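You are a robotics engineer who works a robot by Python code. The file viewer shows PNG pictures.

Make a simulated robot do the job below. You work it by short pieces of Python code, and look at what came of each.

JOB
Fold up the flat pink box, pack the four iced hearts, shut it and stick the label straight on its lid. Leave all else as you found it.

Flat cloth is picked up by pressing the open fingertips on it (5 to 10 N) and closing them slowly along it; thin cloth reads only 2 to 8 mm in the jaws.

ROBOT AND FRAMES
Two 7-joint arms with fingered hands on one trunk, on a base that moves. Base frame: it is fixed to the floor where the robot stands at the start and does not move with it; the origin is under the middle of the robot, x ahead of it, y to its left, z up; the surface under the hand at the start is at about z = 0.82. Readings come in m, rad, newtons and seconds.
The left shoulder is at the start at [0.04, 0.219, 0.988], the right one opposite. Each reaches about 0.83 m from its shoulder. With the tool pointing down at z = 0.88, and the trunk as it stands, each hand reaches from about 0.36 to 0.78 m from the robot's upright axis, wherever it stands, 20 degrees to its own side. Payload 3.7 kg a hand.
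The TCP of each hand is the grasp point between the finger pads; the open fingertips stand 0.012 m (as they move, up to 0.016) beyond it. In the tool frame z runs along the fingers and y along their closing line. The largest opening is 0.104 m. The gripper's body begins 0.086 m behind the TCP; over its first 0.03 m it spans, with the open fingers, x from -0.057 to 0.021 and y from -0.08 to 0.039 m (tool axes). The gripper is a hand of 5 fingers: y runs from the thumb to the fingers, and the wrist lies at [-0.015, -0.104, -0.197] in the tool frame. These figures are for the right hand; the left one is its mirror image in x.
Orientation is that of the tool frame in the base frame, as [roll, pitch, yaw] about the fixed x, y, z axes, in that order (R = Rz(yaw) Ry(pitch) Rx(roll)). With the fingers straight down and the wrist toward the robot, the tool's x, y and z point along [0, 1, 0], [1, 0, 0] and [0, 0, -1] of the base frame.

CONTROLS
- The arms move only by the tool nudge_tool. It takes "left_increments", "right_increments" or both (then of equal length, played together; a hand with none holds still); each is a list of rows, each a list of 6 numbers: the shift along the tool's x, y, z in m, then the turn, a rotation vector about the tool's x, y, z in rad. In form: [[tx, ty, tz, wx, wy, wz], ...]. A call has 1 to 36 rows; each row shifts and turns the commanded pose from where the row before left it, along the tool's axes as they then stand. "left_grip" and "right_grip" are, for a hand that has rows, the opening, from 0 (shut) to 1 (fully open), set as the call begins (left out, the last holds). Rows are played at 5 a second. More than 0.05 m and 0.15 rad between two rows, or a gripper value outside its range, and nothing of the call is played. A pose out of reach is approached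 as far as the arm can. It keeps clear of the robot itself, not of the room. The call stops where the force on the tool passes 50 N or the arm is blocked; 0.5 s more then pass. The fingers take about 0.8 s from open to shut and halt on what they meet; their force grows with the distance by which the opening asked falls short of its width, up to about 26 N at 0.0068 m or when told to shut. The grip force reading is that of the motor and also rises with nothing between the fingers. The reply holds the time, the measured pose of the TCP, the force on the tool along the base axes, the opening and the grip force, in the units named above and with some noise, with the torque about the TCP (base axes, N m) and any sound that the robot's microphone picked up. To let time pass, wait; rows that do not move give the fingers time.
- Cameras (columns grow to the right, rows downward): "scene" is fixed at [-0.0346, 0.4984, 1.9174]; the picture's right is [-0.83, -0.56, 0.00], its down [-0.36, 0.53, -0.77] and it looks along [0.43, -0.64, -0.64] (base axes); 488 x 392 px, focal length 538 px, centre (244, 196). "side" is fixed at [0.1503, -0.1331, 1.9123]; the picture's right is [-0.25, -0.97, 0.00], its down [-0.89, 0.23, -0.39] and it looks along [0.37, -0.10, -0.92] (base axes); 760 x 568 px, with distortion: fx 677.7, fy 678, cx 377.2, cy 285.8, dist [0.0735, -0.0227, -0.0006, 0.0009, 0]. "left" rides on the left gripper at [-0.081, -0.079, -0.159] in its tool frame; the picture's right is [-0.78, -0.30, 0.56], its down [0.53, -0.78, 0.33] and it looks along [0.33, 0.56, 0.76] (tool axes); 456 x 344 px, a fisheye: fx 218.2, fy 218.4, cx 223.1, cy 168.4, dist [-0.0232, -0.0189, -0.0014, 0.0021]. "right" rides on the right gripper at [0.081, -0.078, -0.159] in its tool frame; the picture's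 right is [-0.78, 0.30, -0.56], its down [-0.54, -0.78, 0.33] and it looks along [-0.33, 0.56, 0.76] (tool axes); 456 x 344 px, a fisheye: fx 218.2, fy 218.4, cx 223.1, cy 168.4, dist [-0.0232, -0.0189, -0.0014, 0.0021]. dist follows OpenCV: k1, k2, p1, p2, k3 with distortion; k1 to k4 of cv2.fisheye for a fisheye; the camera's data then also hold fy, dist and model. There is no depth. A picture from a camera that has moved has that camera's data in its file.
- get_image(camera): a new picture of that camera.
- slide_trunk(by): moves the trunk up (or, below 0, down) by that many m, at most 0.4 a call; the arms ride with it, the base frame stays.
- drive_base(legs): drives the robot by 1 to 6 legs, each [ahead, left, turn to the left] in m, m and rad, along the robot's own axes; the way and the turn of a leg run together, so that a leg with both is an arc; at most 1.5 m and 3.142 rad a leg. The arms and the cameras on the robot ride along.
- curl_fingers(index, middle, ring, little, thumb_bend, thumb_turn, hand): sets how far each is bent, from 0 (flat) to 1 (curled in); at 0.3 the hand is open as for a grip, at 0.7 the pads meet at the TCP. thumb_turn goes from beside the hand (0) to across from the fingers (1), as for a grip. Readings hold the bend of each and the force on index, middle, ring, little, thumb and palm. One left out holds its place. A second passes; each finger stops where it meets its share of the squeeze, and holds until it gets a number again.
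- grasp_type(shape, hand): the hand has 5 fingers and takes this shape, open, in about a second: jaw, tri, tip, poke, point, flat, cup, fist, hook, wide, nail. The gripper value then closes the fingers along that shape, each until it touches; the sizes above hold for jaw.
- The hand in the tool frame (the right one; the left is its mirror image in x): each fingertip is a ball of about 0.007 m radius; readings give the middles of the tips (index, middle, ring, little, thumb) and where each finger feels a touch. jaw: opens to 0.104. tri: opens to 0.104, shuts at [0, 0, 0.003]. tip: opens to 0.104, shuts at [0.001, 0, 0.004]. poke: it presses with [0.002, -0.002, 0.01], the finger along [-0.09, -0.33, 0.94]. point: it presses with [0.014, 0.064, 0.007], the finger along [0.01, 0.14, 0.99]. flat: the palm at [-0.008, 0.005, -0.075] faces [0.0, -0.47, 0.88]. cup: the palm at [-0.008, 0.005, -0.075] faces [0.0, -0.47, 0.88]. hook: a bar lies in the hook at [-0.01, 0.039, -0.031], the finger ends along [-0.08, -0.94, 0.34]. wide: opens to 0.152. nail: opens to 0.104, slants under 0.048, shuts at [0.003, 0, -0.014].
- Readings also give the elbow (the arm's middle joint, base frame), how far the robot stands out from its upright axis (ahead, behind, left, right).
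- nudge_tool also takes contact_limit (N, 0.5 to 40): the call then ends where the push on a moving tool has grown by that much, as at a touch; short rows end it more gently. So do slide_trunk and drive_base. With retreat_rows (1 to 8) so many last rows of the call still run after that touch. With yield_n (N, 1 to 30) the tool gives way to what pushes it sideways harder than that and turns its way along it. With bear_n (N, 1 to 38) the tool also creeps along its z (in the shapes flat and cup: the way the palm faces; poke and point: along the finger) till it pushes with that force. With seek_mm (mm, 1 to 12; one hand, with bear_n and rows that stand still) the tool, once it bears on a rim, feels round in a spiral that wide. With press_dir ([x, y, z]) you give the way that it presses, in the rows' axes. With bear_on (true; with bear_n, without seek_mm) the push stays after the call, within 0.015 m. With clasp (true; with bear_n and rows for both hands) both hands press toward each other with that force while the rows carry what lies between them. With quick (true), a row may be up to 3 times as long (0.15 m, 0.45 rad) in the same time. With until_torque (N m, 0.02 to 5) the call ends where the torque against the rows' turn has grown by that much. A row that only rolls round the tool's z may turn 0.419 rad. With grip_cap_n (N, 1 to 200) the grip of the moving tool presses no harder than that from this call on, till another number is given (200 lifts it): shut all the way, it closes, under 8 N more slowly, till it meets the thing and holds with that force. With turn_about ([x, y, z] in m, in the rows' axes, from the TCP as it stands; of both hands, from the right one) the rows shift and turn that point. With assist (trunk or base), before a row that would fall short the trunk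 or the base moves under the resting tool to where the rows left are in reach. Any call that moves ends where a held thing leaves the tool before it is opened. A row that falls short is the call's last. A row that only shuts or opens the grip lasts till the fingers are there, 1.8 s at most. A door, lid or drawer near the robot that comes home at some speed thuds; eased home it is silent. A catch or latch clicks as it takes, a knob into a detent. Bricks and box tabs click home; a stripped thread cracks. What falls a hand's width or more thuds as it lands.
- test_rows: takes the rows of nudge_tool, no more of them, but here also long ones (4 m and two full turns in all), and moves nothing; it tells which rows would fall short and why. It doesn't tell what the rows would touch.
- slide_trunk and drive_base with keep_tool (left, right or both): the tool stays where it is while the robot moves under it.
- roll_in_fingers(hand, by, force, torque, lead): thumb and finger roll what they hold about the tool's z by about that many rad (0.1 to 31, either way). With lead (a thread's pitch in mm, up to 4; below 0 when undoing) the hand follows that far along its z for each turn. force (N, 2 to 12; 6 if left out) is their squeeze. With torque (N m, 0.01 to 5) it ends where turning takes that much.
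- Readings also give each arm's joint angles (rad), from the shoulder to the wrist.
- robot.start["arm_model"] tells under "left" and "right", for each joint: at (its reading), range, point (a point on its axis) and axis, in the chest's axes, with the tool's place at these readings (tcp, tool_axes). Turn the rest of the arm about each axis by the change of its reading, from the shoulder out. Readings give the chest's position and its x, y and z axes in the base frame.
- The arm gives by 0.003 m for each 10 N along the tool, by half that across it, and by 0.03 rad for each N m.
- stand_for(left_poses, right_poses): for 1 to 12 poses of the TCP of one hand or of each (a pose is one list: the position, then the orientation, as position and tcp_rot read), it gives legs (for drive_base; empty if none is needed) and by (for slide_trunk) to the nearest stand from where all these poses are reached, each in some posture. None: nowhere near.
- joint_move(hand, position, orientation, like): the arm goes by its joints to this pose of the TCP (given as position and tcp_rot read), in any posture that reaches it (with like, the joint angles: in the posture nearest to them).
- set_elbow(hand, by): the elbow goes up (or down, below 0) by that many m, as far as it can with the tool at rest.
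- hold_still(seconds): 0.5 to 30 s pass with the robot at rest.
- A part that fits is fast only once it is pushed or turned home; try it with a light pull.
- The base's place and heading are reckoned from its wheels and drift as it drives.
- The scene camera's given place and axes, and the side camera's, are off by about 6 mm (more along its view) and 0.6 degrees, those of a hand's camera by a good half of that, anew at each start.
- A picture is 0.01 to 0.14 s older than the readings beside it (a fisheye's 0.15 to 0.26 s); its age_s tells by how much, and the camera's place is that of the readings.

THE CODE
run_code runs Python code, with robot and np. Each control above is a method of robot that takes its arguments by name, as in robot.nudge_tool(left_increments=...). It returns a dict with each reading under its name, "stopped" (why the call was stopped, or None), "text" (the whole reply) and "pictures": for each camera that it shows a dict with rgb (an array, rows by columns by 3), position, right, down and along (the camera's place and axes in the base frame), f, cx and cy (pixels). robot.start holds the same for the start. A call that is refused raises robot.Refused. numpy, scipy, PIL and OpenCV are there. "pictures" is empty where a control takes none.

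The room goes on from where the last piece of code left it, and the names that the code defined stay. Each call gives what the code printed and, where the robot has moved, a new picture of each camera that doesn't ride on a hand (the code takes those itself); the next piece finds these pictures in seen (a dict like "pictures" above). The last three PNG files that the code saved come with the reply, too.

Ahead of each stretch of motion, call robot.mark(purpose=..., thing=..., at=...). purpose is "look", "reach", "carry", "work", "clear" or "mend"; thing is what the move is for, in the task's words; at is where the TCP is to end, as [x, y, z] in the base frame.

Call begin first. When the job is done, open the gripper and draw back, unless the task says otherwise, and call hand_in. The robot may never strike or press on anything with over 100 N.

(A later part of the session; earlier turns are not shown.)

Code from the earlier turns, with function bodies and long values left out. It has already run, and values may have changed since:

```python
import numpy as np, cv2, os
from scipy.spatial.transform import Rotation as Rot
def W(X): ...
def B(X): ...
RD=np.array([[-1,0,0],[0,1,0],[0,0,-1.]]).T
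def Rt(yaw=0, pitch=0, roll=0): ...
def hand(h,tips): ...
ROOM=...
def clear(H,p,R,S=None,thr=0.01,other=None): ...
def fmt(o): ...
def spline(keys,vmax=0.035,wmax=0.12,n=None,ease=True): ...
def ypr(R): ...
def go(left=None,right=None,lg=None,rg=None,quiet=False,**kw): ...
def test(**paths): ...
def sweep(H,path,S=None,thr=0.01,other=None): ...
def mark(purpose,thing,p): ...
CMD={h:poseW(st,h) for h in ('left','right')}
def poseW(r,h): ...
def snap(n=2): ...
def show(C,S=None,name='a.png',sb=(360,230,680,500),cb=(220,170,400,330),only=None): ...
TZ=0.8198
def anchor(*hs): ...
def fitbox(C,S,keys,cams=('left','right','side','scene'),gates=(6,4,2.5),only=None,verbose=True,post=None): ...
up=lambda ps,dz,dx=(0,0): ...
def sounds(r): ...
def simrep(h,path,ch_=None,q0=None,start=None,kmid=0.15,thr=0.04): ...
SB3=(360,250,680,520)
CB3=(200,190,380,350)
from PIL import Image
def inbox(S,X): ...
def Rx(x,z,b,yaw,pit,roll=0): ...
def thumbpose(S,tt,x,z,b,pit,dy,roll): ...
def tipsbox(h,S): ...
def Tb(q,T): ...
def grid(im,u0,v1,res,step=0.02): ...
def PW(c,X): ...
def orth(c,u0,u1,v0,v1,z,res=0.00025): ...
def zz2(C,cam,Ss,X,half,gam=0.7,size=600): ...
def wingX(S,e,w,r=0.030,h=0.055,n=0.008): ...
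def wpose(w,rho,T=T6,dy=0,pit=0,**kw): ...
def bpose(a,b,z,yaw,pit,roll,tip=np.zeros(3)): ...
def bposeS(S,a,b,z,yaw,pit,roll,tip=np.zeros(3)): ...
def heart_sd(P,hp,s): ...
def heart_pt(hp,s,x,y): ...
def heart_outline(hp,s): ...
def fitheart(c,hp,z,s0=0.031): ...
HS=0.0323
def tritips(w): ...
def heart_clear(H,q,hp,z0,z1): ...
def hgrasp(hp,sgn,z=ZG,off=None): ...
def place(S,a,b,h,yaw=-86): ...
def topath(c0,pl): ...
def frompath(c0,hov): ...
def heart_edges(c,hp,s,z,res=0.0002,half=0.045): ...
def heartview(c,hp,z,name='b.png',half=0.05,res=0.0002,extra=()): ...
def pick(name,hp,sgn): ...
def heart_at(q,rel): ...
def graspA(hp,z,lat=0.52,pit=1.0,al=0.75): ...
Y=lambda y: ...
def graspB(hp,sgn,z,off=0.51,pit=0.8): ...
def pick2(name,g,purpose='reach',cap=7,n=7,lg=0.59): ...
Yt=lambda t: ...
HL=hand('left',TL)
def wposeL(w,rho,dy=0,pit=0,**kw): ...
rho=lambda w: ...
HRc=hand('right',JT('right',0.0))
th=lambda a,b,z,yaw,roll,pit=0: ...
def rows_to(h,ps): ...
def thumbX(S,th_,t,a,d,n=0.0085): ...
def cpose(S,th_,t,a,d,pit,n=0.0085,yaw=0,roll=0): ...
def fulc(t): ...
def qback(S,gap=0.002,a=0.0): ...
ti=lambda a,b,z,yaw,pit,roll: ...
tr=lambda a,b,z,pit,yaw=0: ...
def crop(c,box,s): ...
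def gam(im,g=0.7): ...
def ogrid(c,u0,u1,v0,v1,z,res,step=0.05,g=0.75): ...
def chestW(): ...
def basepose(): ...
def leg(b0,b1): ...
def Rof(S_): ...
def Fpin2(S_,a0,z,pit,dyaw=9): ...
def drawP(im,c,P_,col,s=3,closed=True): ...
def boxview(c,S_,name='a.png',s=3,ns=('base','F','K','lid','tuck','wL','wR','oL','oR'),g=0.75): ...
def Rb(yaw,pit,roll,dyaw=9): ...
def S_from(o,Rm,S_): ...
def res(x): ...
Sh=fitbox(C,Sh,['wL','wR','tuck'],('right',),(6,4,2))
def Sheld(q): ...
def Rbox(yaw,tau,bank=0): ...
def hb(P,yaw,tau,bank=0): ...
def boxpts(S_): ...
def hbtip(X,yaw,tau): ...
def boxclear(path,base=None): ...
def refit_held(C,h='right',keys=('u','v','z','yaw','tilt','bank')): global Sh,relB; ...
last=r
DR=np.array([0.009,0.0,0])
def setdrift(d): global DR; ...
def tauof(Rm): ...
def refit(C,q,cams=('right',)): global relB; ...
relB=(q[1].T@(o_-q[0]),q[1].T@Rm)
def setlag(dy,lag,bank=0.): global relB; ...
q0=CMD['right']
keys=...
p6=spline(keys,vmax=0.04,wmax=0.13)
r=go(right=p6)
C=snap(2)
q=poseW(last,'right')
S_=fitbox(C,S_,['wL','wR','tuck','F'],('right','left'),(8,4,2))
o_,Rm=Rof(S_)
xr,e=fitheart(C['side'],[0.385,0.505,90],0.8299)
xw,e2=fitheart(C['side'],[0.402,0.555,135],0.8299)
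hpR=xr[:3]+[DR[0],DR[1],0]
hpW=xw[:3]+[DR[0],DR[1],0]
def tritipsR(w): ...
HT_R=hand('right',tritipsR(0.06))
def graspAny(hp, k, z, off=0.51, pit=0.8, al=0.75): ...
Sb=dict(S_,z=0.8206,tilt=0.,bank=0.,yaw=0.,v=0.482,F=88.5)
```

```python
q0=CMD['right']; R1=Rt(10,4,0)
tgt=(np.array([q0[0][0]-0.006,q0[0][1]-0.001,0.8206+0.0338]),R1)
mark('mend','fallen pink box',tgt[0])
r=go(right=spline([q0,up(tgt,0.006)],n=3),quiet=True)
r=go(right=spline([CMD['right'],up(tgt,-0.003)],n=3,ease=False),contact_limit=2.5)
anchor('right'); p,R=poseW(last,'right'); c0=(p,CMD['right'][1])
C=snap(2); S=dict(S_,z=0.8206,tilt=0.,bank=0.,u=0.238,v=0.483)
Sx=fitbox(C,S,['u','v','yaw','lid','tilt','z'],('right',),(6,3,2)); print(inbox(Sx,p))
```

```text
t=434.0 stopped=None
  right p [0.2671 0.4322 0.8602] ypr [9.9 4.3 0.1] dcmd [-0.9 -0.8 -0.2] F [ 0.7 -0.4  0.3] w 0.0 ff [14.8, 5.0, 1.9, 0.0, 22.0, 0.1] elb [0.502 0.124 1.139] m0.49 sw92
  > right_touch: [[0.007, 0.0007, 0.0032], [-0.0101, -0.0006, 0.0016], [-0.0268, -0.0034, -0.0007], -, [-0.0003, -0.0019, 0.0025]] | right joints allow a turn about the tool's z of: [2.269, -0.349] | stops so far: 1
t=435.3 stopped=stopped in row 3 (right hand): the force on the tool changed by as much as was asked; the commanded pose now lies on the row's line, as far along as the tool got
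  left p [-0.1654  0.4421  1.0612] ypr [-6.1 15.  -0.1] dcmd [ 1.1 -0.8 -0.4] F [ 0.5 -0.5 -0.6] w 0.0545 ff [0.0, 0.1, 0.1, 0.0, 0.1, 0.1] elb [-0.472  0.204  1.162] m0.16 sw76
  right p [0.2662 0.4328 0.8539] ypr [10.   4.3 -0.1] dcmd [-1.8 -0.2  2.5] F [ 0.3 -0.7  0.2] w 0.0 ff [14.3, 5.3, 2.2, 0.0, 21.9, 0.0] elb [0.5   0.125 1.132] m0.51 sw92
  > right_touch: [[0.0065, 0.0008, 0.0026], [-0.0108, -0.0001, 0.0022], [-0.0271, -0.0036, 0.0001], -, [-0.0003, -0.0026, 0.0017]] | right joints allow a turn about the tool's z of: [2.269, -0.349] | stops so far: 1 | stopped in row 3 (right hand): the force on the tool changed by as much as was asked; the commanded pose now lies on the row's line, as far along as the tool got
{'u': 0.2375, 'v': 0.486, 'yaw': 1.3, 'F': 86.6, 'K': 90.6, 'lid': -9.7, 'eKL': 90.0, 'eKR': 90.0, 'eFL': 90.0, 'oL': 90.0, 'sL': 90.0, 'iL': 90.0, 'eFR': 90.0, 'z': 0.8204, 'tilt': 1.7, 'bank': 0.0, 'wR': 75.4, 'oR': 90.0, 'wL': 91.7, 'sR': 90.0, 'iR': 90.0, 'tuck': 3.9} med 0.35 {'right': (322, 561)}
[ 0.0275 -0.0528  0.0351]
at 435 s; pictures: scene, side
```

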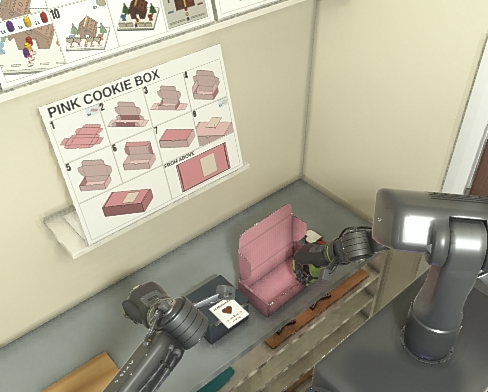

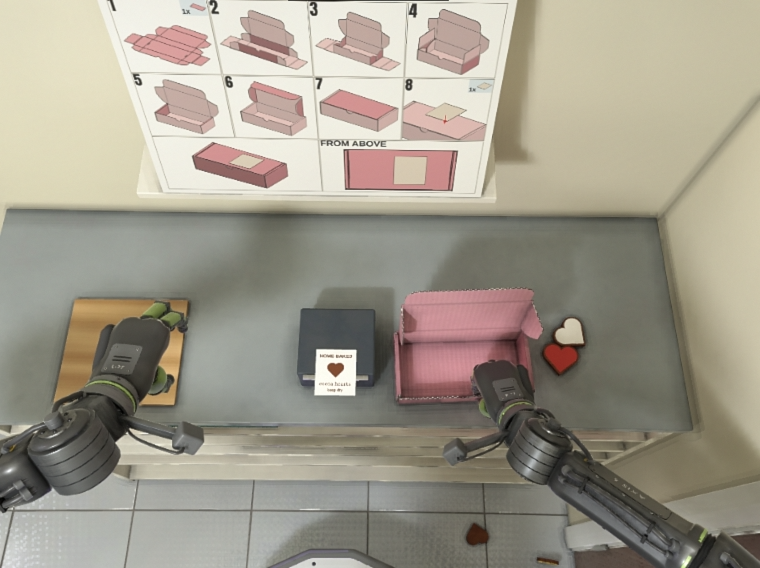

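```python
mark('clear','pink box',up(c0,0.06)[0])
r=go(right=[c0],rg=0.12,quiet=True)
k=[c0,up(c0,0.03),(c0[0]+[0.03,0.012,0.075],Rt(14,3,0))]
r=go(right=spline(k,n=5),quiet=True)
r=robot.set_elbow(hand='right',by=-0.14); last=r; print(r['stopped'],W(np.array(r['right_elbow'])),r['right_joint angles']); anchor('right')
C=snap(2); S=fitbox(C,dict(Sx,tilt=0.,z=0.8206),['u','v','yaw','lid','F'],('right','left'),(6,3,2))
x,e=fitheart(C['side'],hpR-[DR[0],0,0],0.8299); print(x)
gR=graspAny(hpR,1,TZ+0.0122); hov=up(gR,0.03)
mid=(np.array([0.385,0.485,0.925]),Rt(28,1,0))
HT_Ro=hand('right',tritipsR(0.104))
pA=spline([CMD['right'],mid],n=4); pB=spline([mid,hov],n=5)
sweep(HT_Ro,pA[-1:],S,0.04); sweep(HT_R,pB,S,0.03); simrep('right',pA+pB,thr=0.1); test(right=pA+pB)
pl=bposeS(S,0.034,-0.008,0.0009+0.0135,86,0.7,0); print(fmt(clear(hand('right',tritipsR(0.054)),*pl,S,0.015)))
test(right=pA+pB+spline([hov,up(hov,0.06),up(pl,0.07),pl],vmax=0.04))
```

```text
t=436.5 stopped=None
  right p [0.266  0.4328 0.8535] ypr [10.   4.   0.1] dcmd [-0.2 -0.  -0.4] F [-0.4 -0.8 -0.6] w 0.0195 ff [0.0, 0.0, 0.0, 0.0, 0.0, 0.0] elb [0.498 0.124 1.133] m0.51 sw92
  > right joints allow a turn about the tool's z of: [2.269, -0.349] | stops so far: 1
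t=437.9 stopped=None
  right p [0.2974 0.445  0.9288] ypr [13.8  2.6 -0. ] dcmd [ 1.1  0.2 -0.1] F [ 0.  -0.8  0. ] w 0.0195 ff [0.0, 0.0, 0.0, 0.0, 0.1, 0.0] elb [0.518 0.11  1.176] m0.49 sw91
  > right joints allow a turn about the tool's z of: [2.443, -3.316] | stops so far: 1
None [0.4579 0.0887 1.0382] [0.258, 0.894, -0.234, 2.021, 0.819, -1.236, 0.269]
{'u': 0.2339, 'v': 0.4913, 'yaw': 5.2, 'F': 73.2, 'K': 90.6, 'lid': -4.3, 'eKL': 90.0, 'eKR': 90.0, 'eFL': 90.0, 'oL': 90.0, 'sL': 90.0, 'iL': 90.0, 'eFR': 90.0, 'z': 0.8206, 'tilt': 0.0, 'bank': 0.0, 'wR': 75.4, 'oR': 90.0, 'wL': 91.7, 'sR': 90.0, 'iR': 90.0, 'tuck': 3.9} med 0.25 {'right': (254, 352), 'left': (99, 503)}
[ 0.3898  0.5205 76.8597  0.0513]
clear(1 rows): lid/index:24@0 lid/index1:30@0 lid/middle:27@0 lid/middle1:27@0 tuck/index:34@0 tuck/index1:34@0 tuck/middle:31@0 tuck/middle1:31@0 wR/index:6@0 wR/index1:6@0 wR/middle:22@0 wR/middle1:22@0
clear(5 rows): K/index:27@4 K/index1:29@4 eKR/index:25@4 eKR/index1:29@4 iR/index:26@4 iR/index1:28@4 lid/index:27@3 lid/index1:27@3 oR/index:23@4 oR/index1:25@4 sR/index:23@4 sR/index1:25@4 wR/index:8@0 wR/index1:8@0 wR/middle:25@0 wR/middle1:25@0 wR/palm:23@2
right margin 0.56@0 links: wallR:56@1 frame:57@3 | end elbow [0.442 0.141 1.043] q [ 0.51  0.81 -0.28  1.25  1.28 -1.16 -0.75]
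test: every row is in reach
right fingertips at the last pose, as now bent (base frame): [[0.408, -0.503, 0.859], [0.414, -0.519, 0.859], [0.421, -0.534, 0.863], [0.427, -0.547, 0.875], [0.38, -0.52, 0.86]]
K/little:10 K/little1:10 base/index:3 base/middle:3 base/thumb:4 counter/index:5 counter/middle:5 counter/thumb:5 eFR/thumb1:14 iR/thumb:12 iR/thumb1:10 lid/little:10 lid/little1:3 lid/palm:4 oR/thumb1:13 sR/thumb:12 sR/thumb1:10 wR/flange:-14 wR/palm:10
test: every row is in reach
right fingertips at the last pose, as now bent (base frame): [[0.402, -0.364, 0.832], [0.418, -0.368, 0.832], [0.435, -0.371, 0.836], [0.449, -0.373, 0.848], [0.4, -0.398, 0.832]]
at 440 s; pictures: scene, side
```

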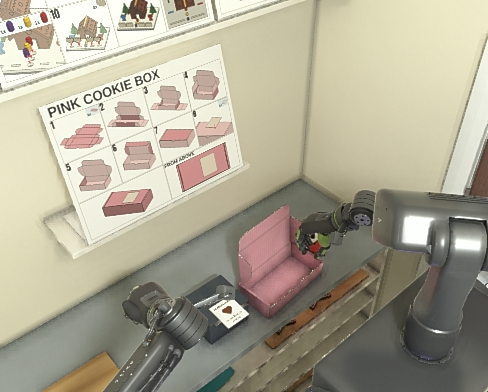

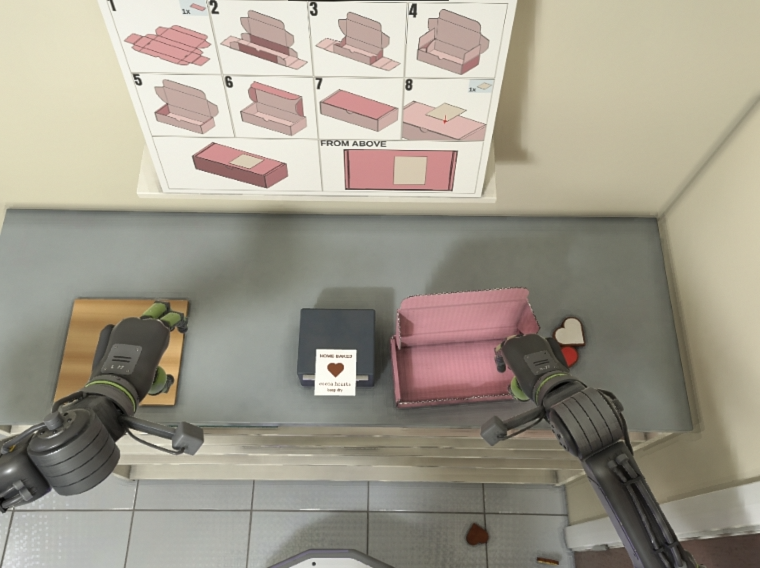

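```python
Sx2=fitbox(C,dict(S,F=88.),['u','v','yaw','lid','tilt','z','bank'],('right','left'),(6,3,2))
a=boxview(C['right'],Sx2,None,s=3); Image.fromarray(a).save('a.png')
Image.fromarray(np.hstack([np.asarray(crop(C['side'],(375,270,600,425),4)),np.asarray(crop(C['scene'],(220,180,375,335),4))])).save('b.png')
print(last['right_contact_force'],last['right_finger forces'])
```

```text
{'u': 0.2341, 'v': 0.4853, 'yaw': 3.0, 'F': 88.0, 'K': 90.6, 'lid': -2.1, 'eKL': 90.0, 'eKR': 90.0, 'eFL': 90.0, 'oL': 90.0, 'sL': 90.0, 'iL': 90.0, 'eFR': 90.0, 'z': 0.824, 'tilt': -2.6, 'bank': -0.8, 'wR': 75.4, 'oR': 90.0, 'wL': 91.7, 'sR': 90.0, 'iR': 90.0, 'tuck': 3.9} med 0.28 {'right': (258, 352), 'left': (102, 503)}
[-0.2, 0.3, 0.3] [0.0, 0.0, 0.0, 0.0, 0.0, 0.0]
at 440 s; pictures: a.png, b.png
```

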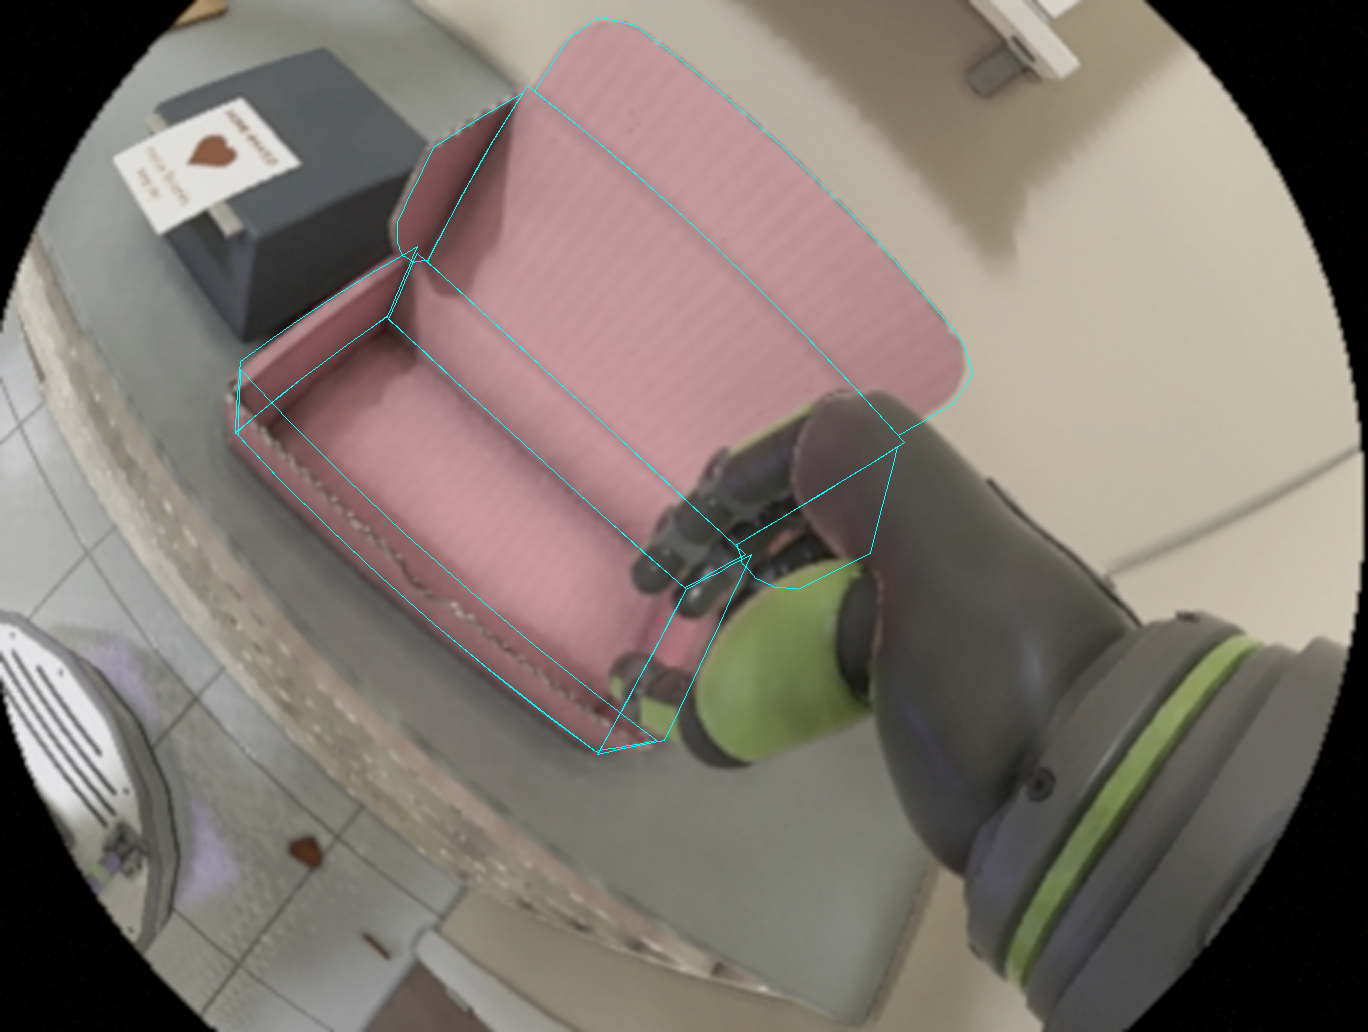

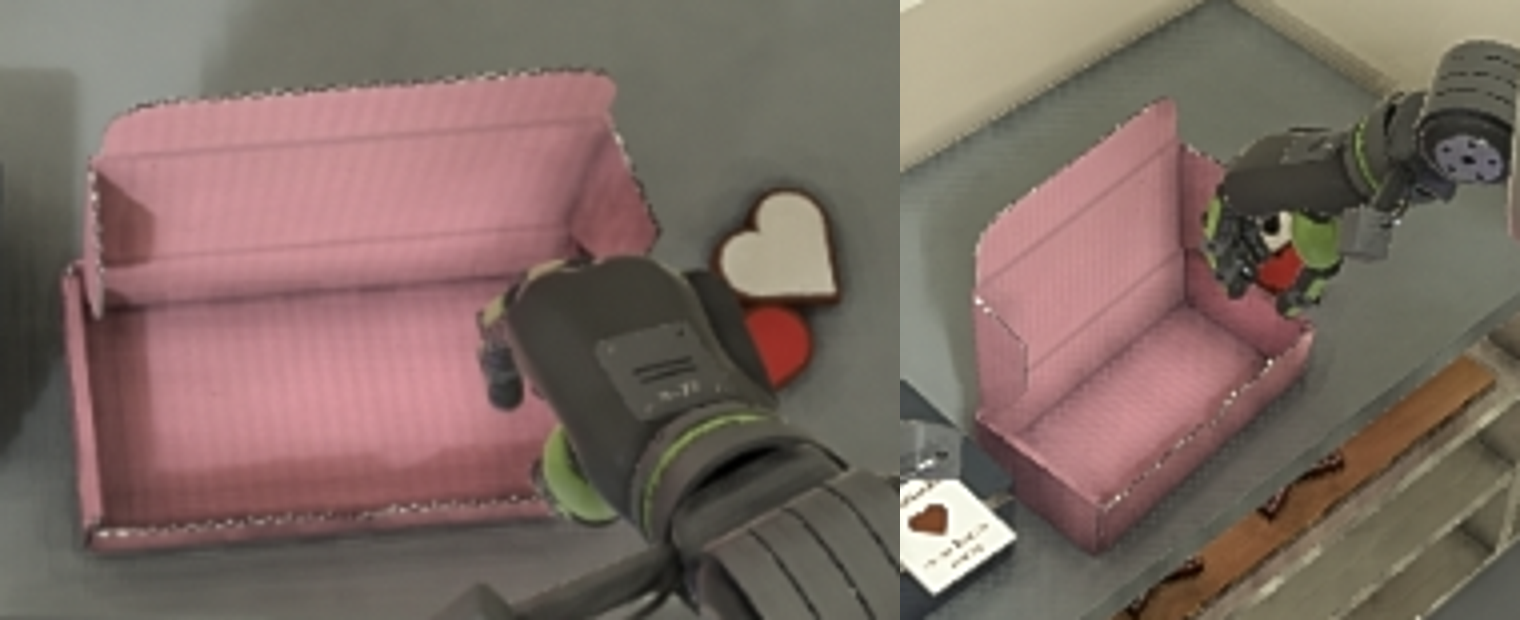

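```python
print([k for k in C['side'].keys()], C['side']['position'], C['right']['position'])
DYAW=0.0
def fixc(C):
    C=dict(C)
    Q=Rot.from_euler('z',DYAW,degrees=True).as_matrix(); c0=B(np.array([0.2,0.5,0.]))
    for k in ('side','scene'):
        if C[k].get('fixed_for')!=1:
            c=dict(C[k]); c['position']=Q@(np.array(c['position'])-c0)+c0+B(DR)
            for a in ('right','down','along'): c[a]=Q@np.array(c[a])
            c['fixed_for']=1; C[k]=c
    return C
def snap2(n=2): return fixc(snap(n))
C=fixc(C)
Sa=dict(S,F=87.,lid=-8.,u=0.235,v=0.486,yaw=3.)
Sa=fitbox(C,Sa,['u','v','yaw','lid'],('side',),(4,3,2))
Sb_=fitbox(C,Sa,['u','v','yaw','lid'],('right',),(4,3,2))
show(C,Sa,'a.png',SB3,CB3)
```

```text
['position', 'right', 'down', 'along', 'f', 'cx', 'cy', 'fy', 'dist', 'model', 'age_s', 'rgb', 'raw'] [ 0.1511 -0.1339  1.9108] [ 0.2697 -0.3204  1.0861]
{'u': 0.2345, 'v': 0.4842, 'yaw': 5.5, 'F': 87.0, 'K': 90.6, 'lid': -7.3, 'eKL': 90.0, 'eKR': 90.0, 'eFL': 90.0, 'oL': 90.0, 'sL': 90.0, 'iL': 90.0, 'eFR': 90.0, 'z': 0.8206, 'tilt': 0.0, 'bank': 0.0, 'wR': 75.4, 'oR': 90.0, 'wL': 91.7, 'sR': 90.0, 'iR': 90.0, 'tuck': 3.9} med 0.1 {'side': (312, 3015)}
{'u': 0.2355, 'v': 0.4831, 'yaw': 5.6, 'F': 87.0, 'K': 90.6, 'lid': -8.7, 'eKL': 90.0, 'eKR': 90.0, 'eFL': 90.0, 'oL': 90.0, 'sL': 90.0, 'iL': 90.0, 'eFR': 90.0, 'z': 0.8206, 'tilt': 0.0, 'bank': 0.0, 'wR': 75.4, 'oR': 90.0, 'wL': 91.7, 'sR': 90.0, 'iR': 90.0, 'tuck': 3.9} med 0.17 {'right': (253, 352)}
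Traceback (most recent call last):
  File "code299", line 18, in <module>
    show(C,Sa,'a.png',SB3,CB3)
    ~~~~^^^^^^^^^^^^^^^^^^^^^^
  File "code261", line 5, in crop
    im=Image.fromarray(c['rgb']).crop(box); return im.resize((im.width*s,im.height*s),Image.BICUBIC)
                                                   ~~~~~~~~~^^^^^^^^^^^^^^^^^^^^^^^^^^^^^^^^^^^^^^^^
TypeError: 'float' object cannot be interpreted as an integer
at 440 s; pictures: none, as the robot has not moved
```

```python
def crop(c,box,s):
    im=Image.fromarray(c['rgb']).crop(box); return im.resize((int(round(im.width*s)),int(round(im.height*s))),Image.BICUBIC)
S=dict(Sa,u=0.235,v=0.4836,yaw=5.5,lid=-8.)
try: show(C,S,'a.png',SB3,CB3)
except Exception as e: print(e); boxview(C['right'],S)
```

```text
OpenCV(4.12.0) :-1: error: (-5:Bad argument) in function 'polylines'
> Overload resolution failed:
>  - img is not a numpy array, neither a scalar
>  - Expected Ptr<cv::UMat> for argument 'img'
at 440 s; pictures: a.png
```

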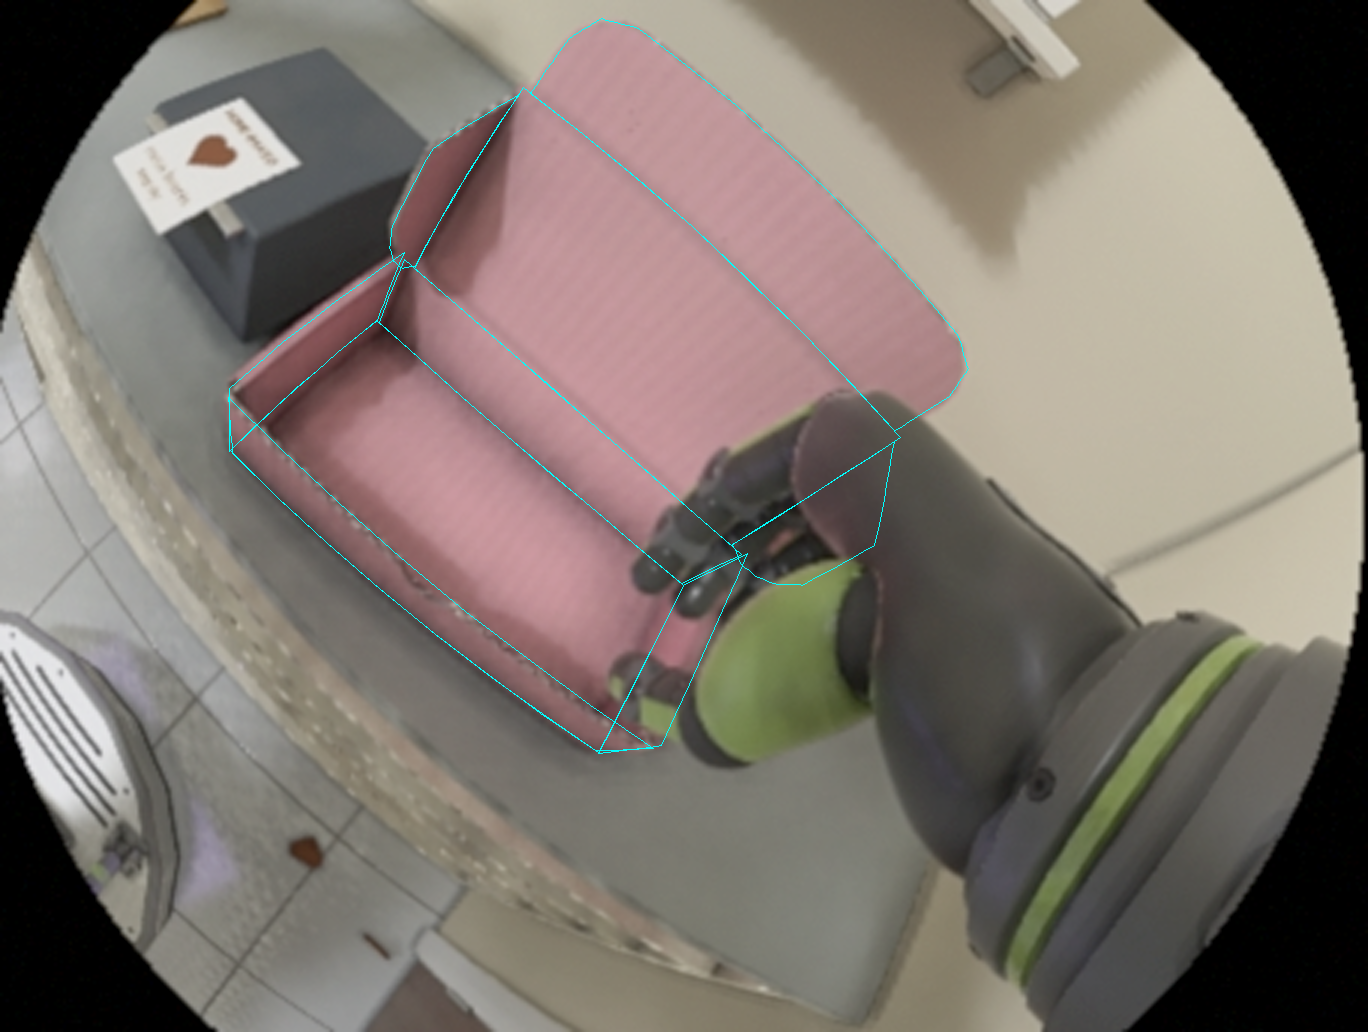

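```python
def cropI(c,box,s):
    im=Image.fromarray(c['rgb']).crop(box); return im.resize((int(round(im.width*s)),int(round(im.height*s))),Image.BICUBIC)
def crop(c,box,s): return np.array(cropI(c,box,s))
HR54=hand('right',tritipsR(0.054))
def best(H,sg,a_list,h):
    out=[]
    for a in a_list:
      for b in (-0.014,-0.010):
        for yw in (55,62,70,78,86):
            for ro in (0,3,6):
                q=bposeS(S,a,b,0.0144+h,sg*yw,0.7,sg*ro)
                c={k:v for k,v in clear(H,*q,S,0.03).items() if not str(k).startswith(("('base","('counter","base","counter"))}
                k=min(c,key=c.get); out.append((round(c[k]*1000,1),a,b,yw,ro,k))
    return sorted(out,key=lambda x:-x[0]+0.6*x[4])[:8]
for x in best(HR54,1,(0.022,0.032),0): print('R',x)
for x in best(HL,-1,(-0.03,-0.04),0): print('L',x)
```

```text
R (np.float64(14.4), 0.022, -0.01, 78, 6, ('lid', 'little1'))
R (np.float64(11.9), 0.022, -0.014, 78, 3, ('wR', 'flange'))
R (np.float64(13.3), 0.022, -0.014, 78, 6, ('F', 'thumb1'))
R (np.float64(13.3), 0.032, -0.014, 78, 6, ('wR', 'flange'))
R (np.float64(9.1), 0.022, -0.014, 70, 0, ('lid', 'little1'))
R (np.float64(11.5), 0.022, -0.01, 70, 6, ('F', 'thumb1'))
R (np.float64(11.5), 0.032, -0.01, 70, 6, ('F', 'thumb1'))
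R (np.float64(9.7), 0.022, -0.014, 70, 3, ('F', 'thumb1'))
L (np.float64(9.0), -0.03, -0.014, 70, 3, ('F', 'thumb1'))
L (np.float64(10.7), -0.03, -0.01, 70, 6, ('F', 'thumb1'))
L (np.float64(7.4), -0.03, -0.01, 62, 3, ('F', 'thumb1'))
L (np.float64(5.5), -0.03, -0.014, 62, 0, ('F', 'thumb1'))
L (np.float64(8.9), -0.03, -0.014, 78, 6, ('wL', 'flange'))
L (np.float64(4.8), -0.03, -0.01, 55, 0, ('F', 'thumb1'))
L (np.float64(6.1), -0.03, -0.01, 70, 3, ('wL', 'flange'))
L (np.float64(4.0), -0.03, -0.01, 62, 0, ('wL', 'palm'))
at 440 s; pictures: none, as the robot has not moved
```

```python
import inspect
C=snap2(2)
Image.fromarray(C['side']['rgb']).resize((1520,1136),Image.LANCZOS).save('a.png')
Image.fromarray(C['scene']['rgb']).resize((1220,980),Image.LANCZOS).save('b.png')
Image.fromarray(np.hstack([C['left']['rgb'],C['right']['rgb']])).resize((1824,688),Image.LANCZOS).save('c.png')
print(S,hpR,hpW,DR)
print(poseW(last,'right')[0],ypr(poseW(last,'right')[1]),poseW(last,'left')[0],ypr(poseW(last,'left')[1]))
print(last['text'])
```

```text
{'u': 0.235, 'v': 0.4836, 'yaw': 5.5, 'F': 87.0, 'K': 90.6, 'lid': -8.0, 'eKL': 90.0, 'eKR': 90.0, 'eFL': 90.0, 'oL': 90.0, 'sL': 90.0, 'iL': 90.0, 'eFR': 90.0, 'z': 0.8206, 'tilt': 0.0, 'bank': 0.0, 'wR': 75.4, 'oR': 90.0, 'wL': 91.7, 'sR': 90.0, 'iR': 90.0, 'tuck': 3.9} [ 0.4047  0.5109 80.4821] [  0.4245   0.553  137.7321] [0.009 0.    0.   ]
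[0.2968 0.4454 0.9286] [13.8409  2.7269 -0.2292] [-0.1658  0.442   1.0612] [-6.098  14.9882 -0.1146]
time_s: 439.8
left_position: [0.4698, 0.0503, 1.0612]
left_tcp_rot: [2.88, -0.002, 1.214]
left_contact_force: [0.1, -0.7, -0.1]
left_moment: [-0.02, 0.03, -0.02]
left_gripper_width: 0.0545
left_grasp_force: 0.0
left_shape: tri
left_bend: [0.49, 0.49, 0.95, 0.96, 0.52, 1.0]
left_finger forces: [0.0, 0.0, 0.0, 0.1, 0.1, 0.0]
left_fingertips: [[-0.0092, 0.0335, 0.0045], [0.0083, 0.0334, 0.0039], [0.0247, -0.0065, -0.0552], [0.0361, -0.0078, -0.0618], [0.0002, -0.0355, 0.0041]]
left_joint angles: [1.185, 0.967, -1.14, 2.353, 0.644, -1.456, 1.182]
left_elbow: [0.3191, 0.4039, 1.1615]
right_position: [0.3585, -0.3987, 0.9286]
right_tcp_rot: [3.094, -0.004, 1.562]
right_contact_force: [-0.2, 0.3, 0.3]
right_moment: [0.05, -0.04, 0.0]
right_gripper_width: 0.0195
right_grasp_force: 0.1
right_shape: wide
right_bend: [0.63, 0.63, 0.63, 0.63, 0.62, 1.0]
right_finger forces: [0.0, 0.0, 0.0, 0.0, 0.0, 0.0]
right_fingertips: [[0.0059, 0.0152, 0.0043], [-0.011, 0.0157, 0.0034], [-0.0276, 0.017, -0.0001], [-0.042, 0.0179, -0.0128], [-0.0007, -0.0175, 0.0024]]
right_joint angles: [0.258, 0.894, -0.234, 2.021, 0.819, -1.236, 0.269]
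right_elbow: [-0.0322, -0.4653, 1.0382]
trunk travel left (down, up): [-0.464, 0.007]
robot x, y, heading: [-0.0199, 0.0067, -0.263]
stands out: [0.526, 0.295, 0.54, 0.543]
chest position: [-0.0178, 0.0068, 1.2254]
chest axes: [[0.9662, -0.2578, -0.0018], [0.2578, 0.9662, 0.0002], [0.0017, -0.0007, 1.0]]
stops so far: 1
at 440 s; pictures: a.png, b.png, c.png
```

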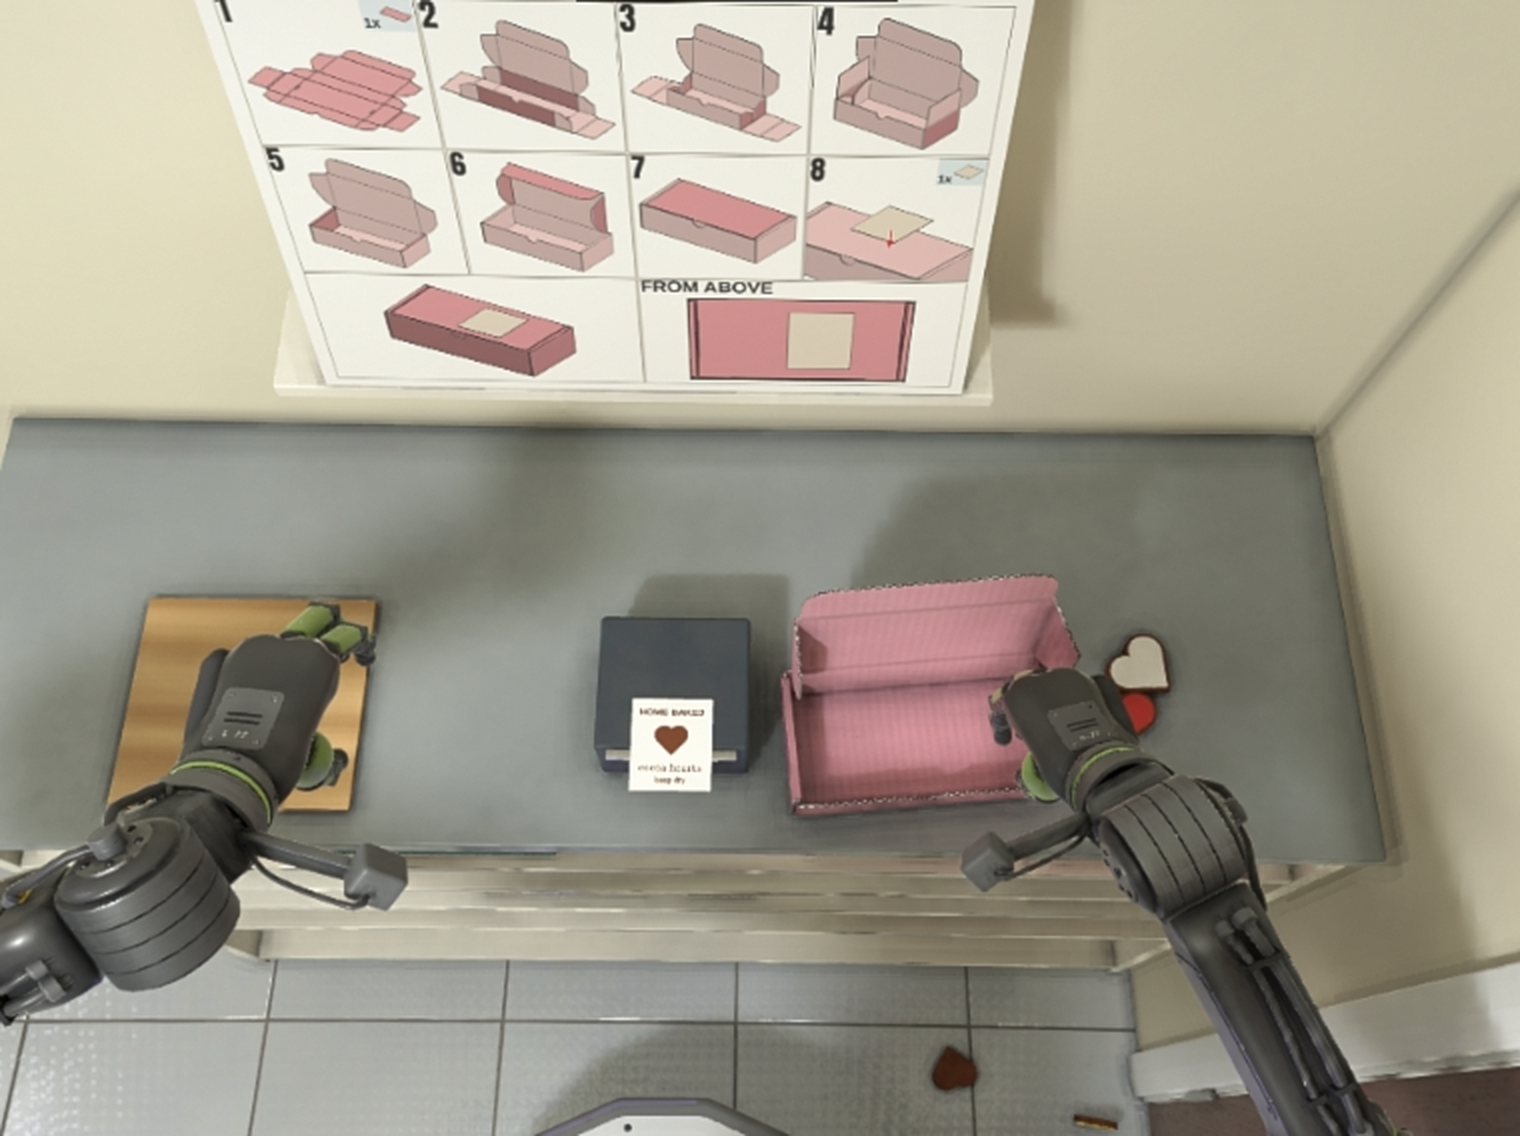

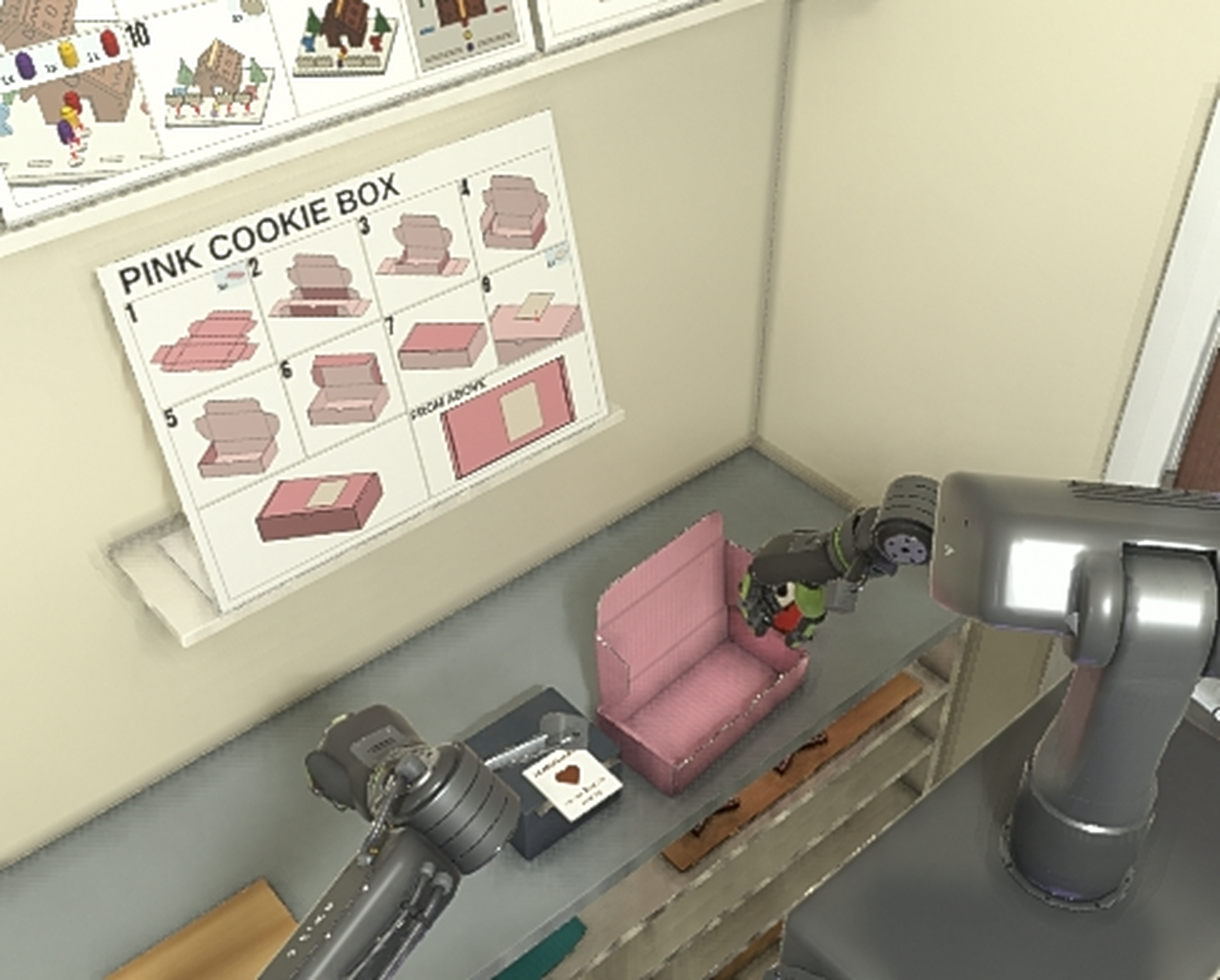

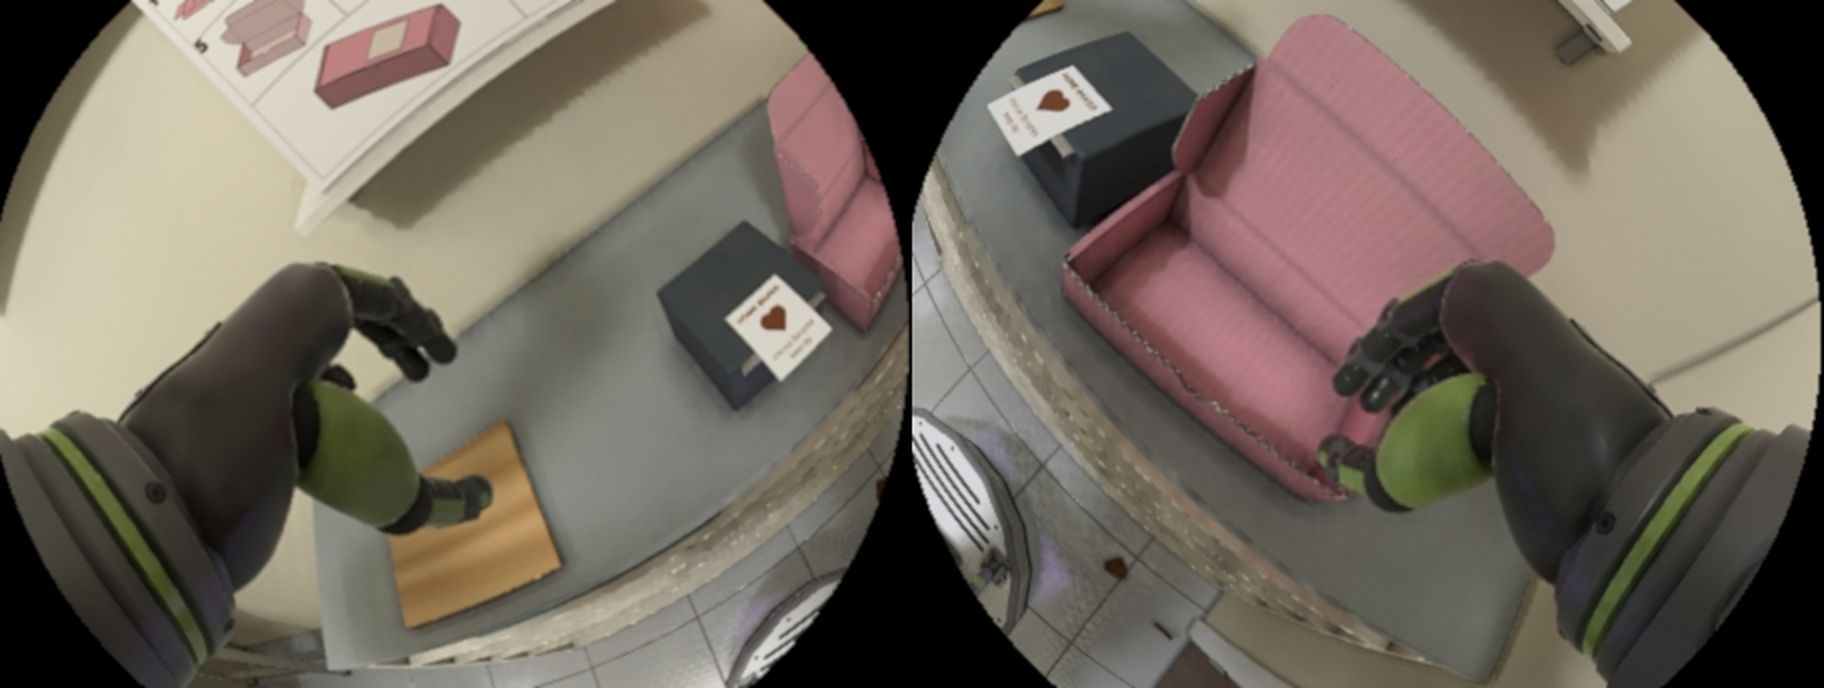

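```python
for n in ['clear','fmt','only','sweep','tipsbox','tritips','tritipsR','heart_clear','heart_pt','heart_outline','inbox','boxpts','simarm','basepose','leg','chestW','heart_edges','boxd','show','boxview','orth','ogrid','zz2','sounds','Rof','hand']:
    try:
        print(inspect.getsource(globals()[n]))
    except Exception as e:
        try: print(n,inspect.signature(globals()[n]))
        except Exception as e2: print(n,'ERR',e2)
print(HS,type(HR54),np.shape(HR54),np.shape(HT_R),np.shape(HRc))
print({k:(np.round(v[0],3),np.round(v[1],3)) for k,v in ROOM.items()})
```

```text
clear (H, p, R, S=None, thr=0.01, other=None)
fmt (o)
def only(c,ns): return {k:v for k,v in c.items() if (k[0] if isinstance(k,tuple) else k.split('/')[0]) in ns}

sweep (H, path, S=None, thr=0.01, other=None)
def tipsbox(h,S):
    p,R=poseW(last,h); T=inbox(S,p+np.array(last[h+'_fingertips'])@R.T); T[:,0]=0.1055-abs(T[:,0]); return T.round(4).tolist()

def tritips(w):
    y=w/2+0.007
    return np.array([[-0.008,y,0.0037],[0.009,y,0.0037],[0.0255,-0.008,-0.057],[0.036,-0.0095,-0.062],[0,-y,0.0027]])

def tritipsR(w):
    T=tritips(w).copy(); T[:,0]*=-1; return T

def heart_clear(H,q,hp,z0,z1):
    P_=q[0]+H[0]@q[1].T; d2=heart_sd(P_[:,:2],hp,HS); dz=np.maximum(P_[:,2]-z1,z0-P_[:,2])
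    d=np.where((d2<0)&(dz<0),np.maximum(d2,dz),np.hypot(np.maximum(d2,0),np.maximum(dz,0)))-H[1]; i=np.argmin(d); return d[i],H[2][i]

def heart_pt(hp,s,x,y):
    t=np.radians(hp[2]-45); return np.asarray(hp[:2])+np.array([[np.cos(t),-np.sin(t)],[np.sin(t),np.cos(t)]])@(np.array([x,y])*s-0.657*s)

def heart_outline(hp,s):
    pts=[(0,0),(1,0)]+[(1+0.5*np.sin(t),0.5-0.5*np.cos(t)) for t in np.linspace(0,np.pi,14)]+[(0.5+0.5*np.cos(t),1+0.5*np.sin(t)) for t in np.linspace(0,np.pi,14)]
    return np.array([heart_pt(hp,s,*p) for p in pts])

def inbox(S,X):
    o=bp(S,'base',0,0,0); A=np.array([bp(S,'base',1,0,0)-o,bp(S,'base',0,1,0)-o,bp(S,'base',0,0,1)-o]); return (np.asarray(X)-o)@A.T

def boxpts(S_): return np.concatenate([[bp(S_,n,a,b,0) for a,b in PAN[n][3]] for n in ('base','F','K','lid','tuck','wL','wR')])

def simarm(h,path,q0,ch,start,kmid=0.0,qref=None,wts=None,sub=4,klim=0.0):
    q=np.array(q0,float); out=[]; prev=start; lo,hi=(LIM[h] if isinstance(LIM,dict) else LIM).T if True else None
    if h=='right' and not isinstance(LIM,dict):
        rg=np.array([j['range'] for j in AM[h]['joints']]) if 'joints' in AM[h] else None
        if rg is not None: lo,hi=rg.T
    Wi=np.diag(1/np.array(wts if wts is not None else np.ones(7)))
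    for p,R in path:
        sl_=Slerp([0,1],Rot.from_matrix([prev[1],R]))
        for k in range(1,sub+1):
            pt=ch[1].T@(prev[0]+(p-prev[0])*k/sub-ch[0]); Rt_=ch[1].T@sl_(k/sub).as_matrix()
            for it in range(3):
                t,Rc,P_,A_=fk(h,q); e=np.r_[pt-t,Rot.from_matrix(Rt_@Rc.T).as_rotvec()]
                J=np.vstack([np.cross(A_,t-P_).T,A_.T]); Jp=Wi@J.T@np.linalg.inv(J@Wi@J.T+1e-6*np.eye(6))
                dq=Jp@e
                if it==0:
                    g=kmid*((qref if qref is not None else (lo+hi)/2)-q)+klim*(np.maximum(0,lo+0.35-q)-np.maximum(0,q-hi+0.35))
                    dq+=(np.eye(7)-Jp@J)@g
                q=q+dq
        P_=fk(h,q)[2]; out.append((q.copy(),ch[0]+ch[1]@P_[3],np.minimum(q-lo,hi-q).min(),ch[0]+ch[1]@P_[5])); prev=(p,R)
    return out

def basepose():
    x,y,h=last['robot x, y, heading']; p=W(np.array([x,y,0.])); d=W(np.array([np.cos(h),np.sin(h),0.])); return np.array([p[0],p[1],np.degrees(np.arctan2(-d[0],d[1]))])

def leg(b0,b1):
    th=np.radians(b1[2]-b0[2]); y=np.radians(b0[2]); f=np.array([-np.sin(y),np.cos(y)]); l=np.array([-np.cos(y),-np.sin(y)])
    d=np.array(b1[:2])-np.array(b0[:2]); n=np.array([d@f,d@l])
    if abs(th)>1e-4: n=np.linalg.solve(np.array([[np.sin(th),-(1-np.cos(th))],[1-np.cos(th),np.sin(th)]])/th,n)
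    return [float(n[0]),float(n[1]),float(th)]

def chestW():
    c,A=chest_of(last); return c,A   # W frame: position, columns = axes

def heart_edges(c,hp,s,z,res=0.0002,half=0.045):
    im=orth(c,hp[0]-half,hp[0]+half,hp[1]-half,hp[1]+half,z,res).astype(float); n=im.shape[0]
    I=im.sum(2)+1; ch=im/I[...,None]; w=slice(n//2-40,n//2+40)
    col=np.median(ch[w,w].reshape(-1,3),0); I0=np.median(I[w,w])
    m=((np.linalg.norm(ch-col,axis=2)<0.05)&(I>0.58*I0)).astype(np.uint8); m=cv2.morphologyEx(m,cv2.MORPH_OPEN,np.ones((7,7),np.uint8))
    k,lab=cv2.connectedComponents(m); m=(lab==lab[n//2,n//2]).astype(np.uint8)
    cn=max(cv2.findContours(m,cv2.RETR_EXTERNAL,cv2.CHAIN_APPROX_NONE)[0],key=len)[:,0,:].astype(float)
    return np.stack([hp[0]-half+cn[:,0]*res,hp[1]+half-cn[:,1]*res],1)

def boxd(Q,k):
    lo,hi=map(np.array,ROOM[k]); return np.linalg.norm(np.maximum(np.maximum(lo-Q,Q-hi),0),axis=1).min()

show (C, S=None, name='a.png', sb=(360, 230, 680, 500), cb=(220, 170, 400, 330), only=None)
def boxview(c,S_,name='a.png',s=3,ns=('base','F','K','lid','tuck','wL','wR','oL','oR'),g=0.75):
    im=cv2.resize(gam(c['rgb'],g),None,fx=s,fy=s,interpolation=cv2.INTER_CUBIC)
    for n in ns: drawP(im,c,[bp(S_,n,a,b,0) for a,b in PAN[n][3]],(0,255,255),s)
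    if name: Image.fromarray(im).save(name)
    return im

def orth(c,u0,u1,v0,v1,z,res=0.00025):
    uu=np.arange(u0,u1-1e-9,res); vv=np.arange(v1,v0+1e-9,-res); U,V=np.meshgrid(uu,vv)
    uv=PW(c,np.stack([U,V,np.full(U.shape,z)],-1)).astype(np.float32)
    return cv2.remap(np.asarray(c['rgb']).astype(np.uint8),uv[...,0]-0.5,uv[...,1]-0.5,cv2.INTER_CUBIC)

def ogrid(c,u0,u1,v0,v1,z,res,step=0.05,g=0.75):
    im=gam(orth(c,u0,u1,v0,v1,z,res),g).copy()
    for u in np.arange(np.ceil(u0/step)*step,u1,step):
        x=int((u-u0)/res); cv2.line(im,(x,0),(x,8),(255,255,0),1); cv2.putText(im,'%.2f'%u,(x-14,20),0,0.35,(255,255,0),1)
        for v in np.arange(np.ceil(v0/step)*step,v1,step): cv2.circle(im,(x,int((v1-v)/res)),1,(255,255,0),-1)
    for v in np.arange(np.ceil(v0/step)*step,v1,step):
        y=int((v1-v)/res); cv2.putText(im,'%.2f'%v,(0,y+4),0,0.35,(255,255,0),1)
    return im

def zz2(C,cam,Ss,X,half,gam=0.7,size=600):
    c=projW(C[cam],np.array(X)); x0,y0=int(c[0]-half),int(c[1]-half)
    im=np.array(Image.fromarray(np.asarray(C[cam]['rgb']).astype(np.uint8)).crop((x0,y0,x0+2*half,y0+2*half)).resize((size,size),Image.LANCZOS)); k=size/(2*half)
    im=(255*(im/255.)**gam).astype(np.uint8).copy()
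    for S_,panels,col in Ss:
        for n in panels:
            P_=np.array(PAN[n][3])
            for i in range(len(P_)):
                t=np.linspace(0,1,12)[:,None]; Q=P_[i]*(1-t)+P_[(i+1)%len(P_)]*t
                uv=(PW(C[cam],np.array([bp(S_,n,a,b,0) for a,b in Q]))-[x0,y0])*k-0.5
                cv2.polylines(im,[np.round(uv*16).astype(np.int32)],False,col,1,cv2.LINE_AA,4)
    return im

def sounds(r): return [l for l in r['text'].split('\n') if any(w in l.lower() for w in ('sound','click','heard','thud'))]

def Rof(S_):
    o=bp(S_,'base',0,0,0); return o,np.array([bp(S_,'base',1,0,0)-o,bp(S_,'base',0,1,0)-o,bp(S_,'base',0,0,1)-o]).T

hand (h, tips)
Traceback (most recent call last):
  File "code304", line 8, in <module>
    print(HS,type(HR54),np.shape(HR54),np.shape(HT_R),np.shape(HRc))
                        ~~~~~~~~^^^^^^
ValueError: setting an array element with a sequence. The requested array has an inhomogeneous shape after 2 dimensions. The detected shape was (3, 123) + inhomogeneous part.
at 440 s; pictures: none, as the robot has not moved
```

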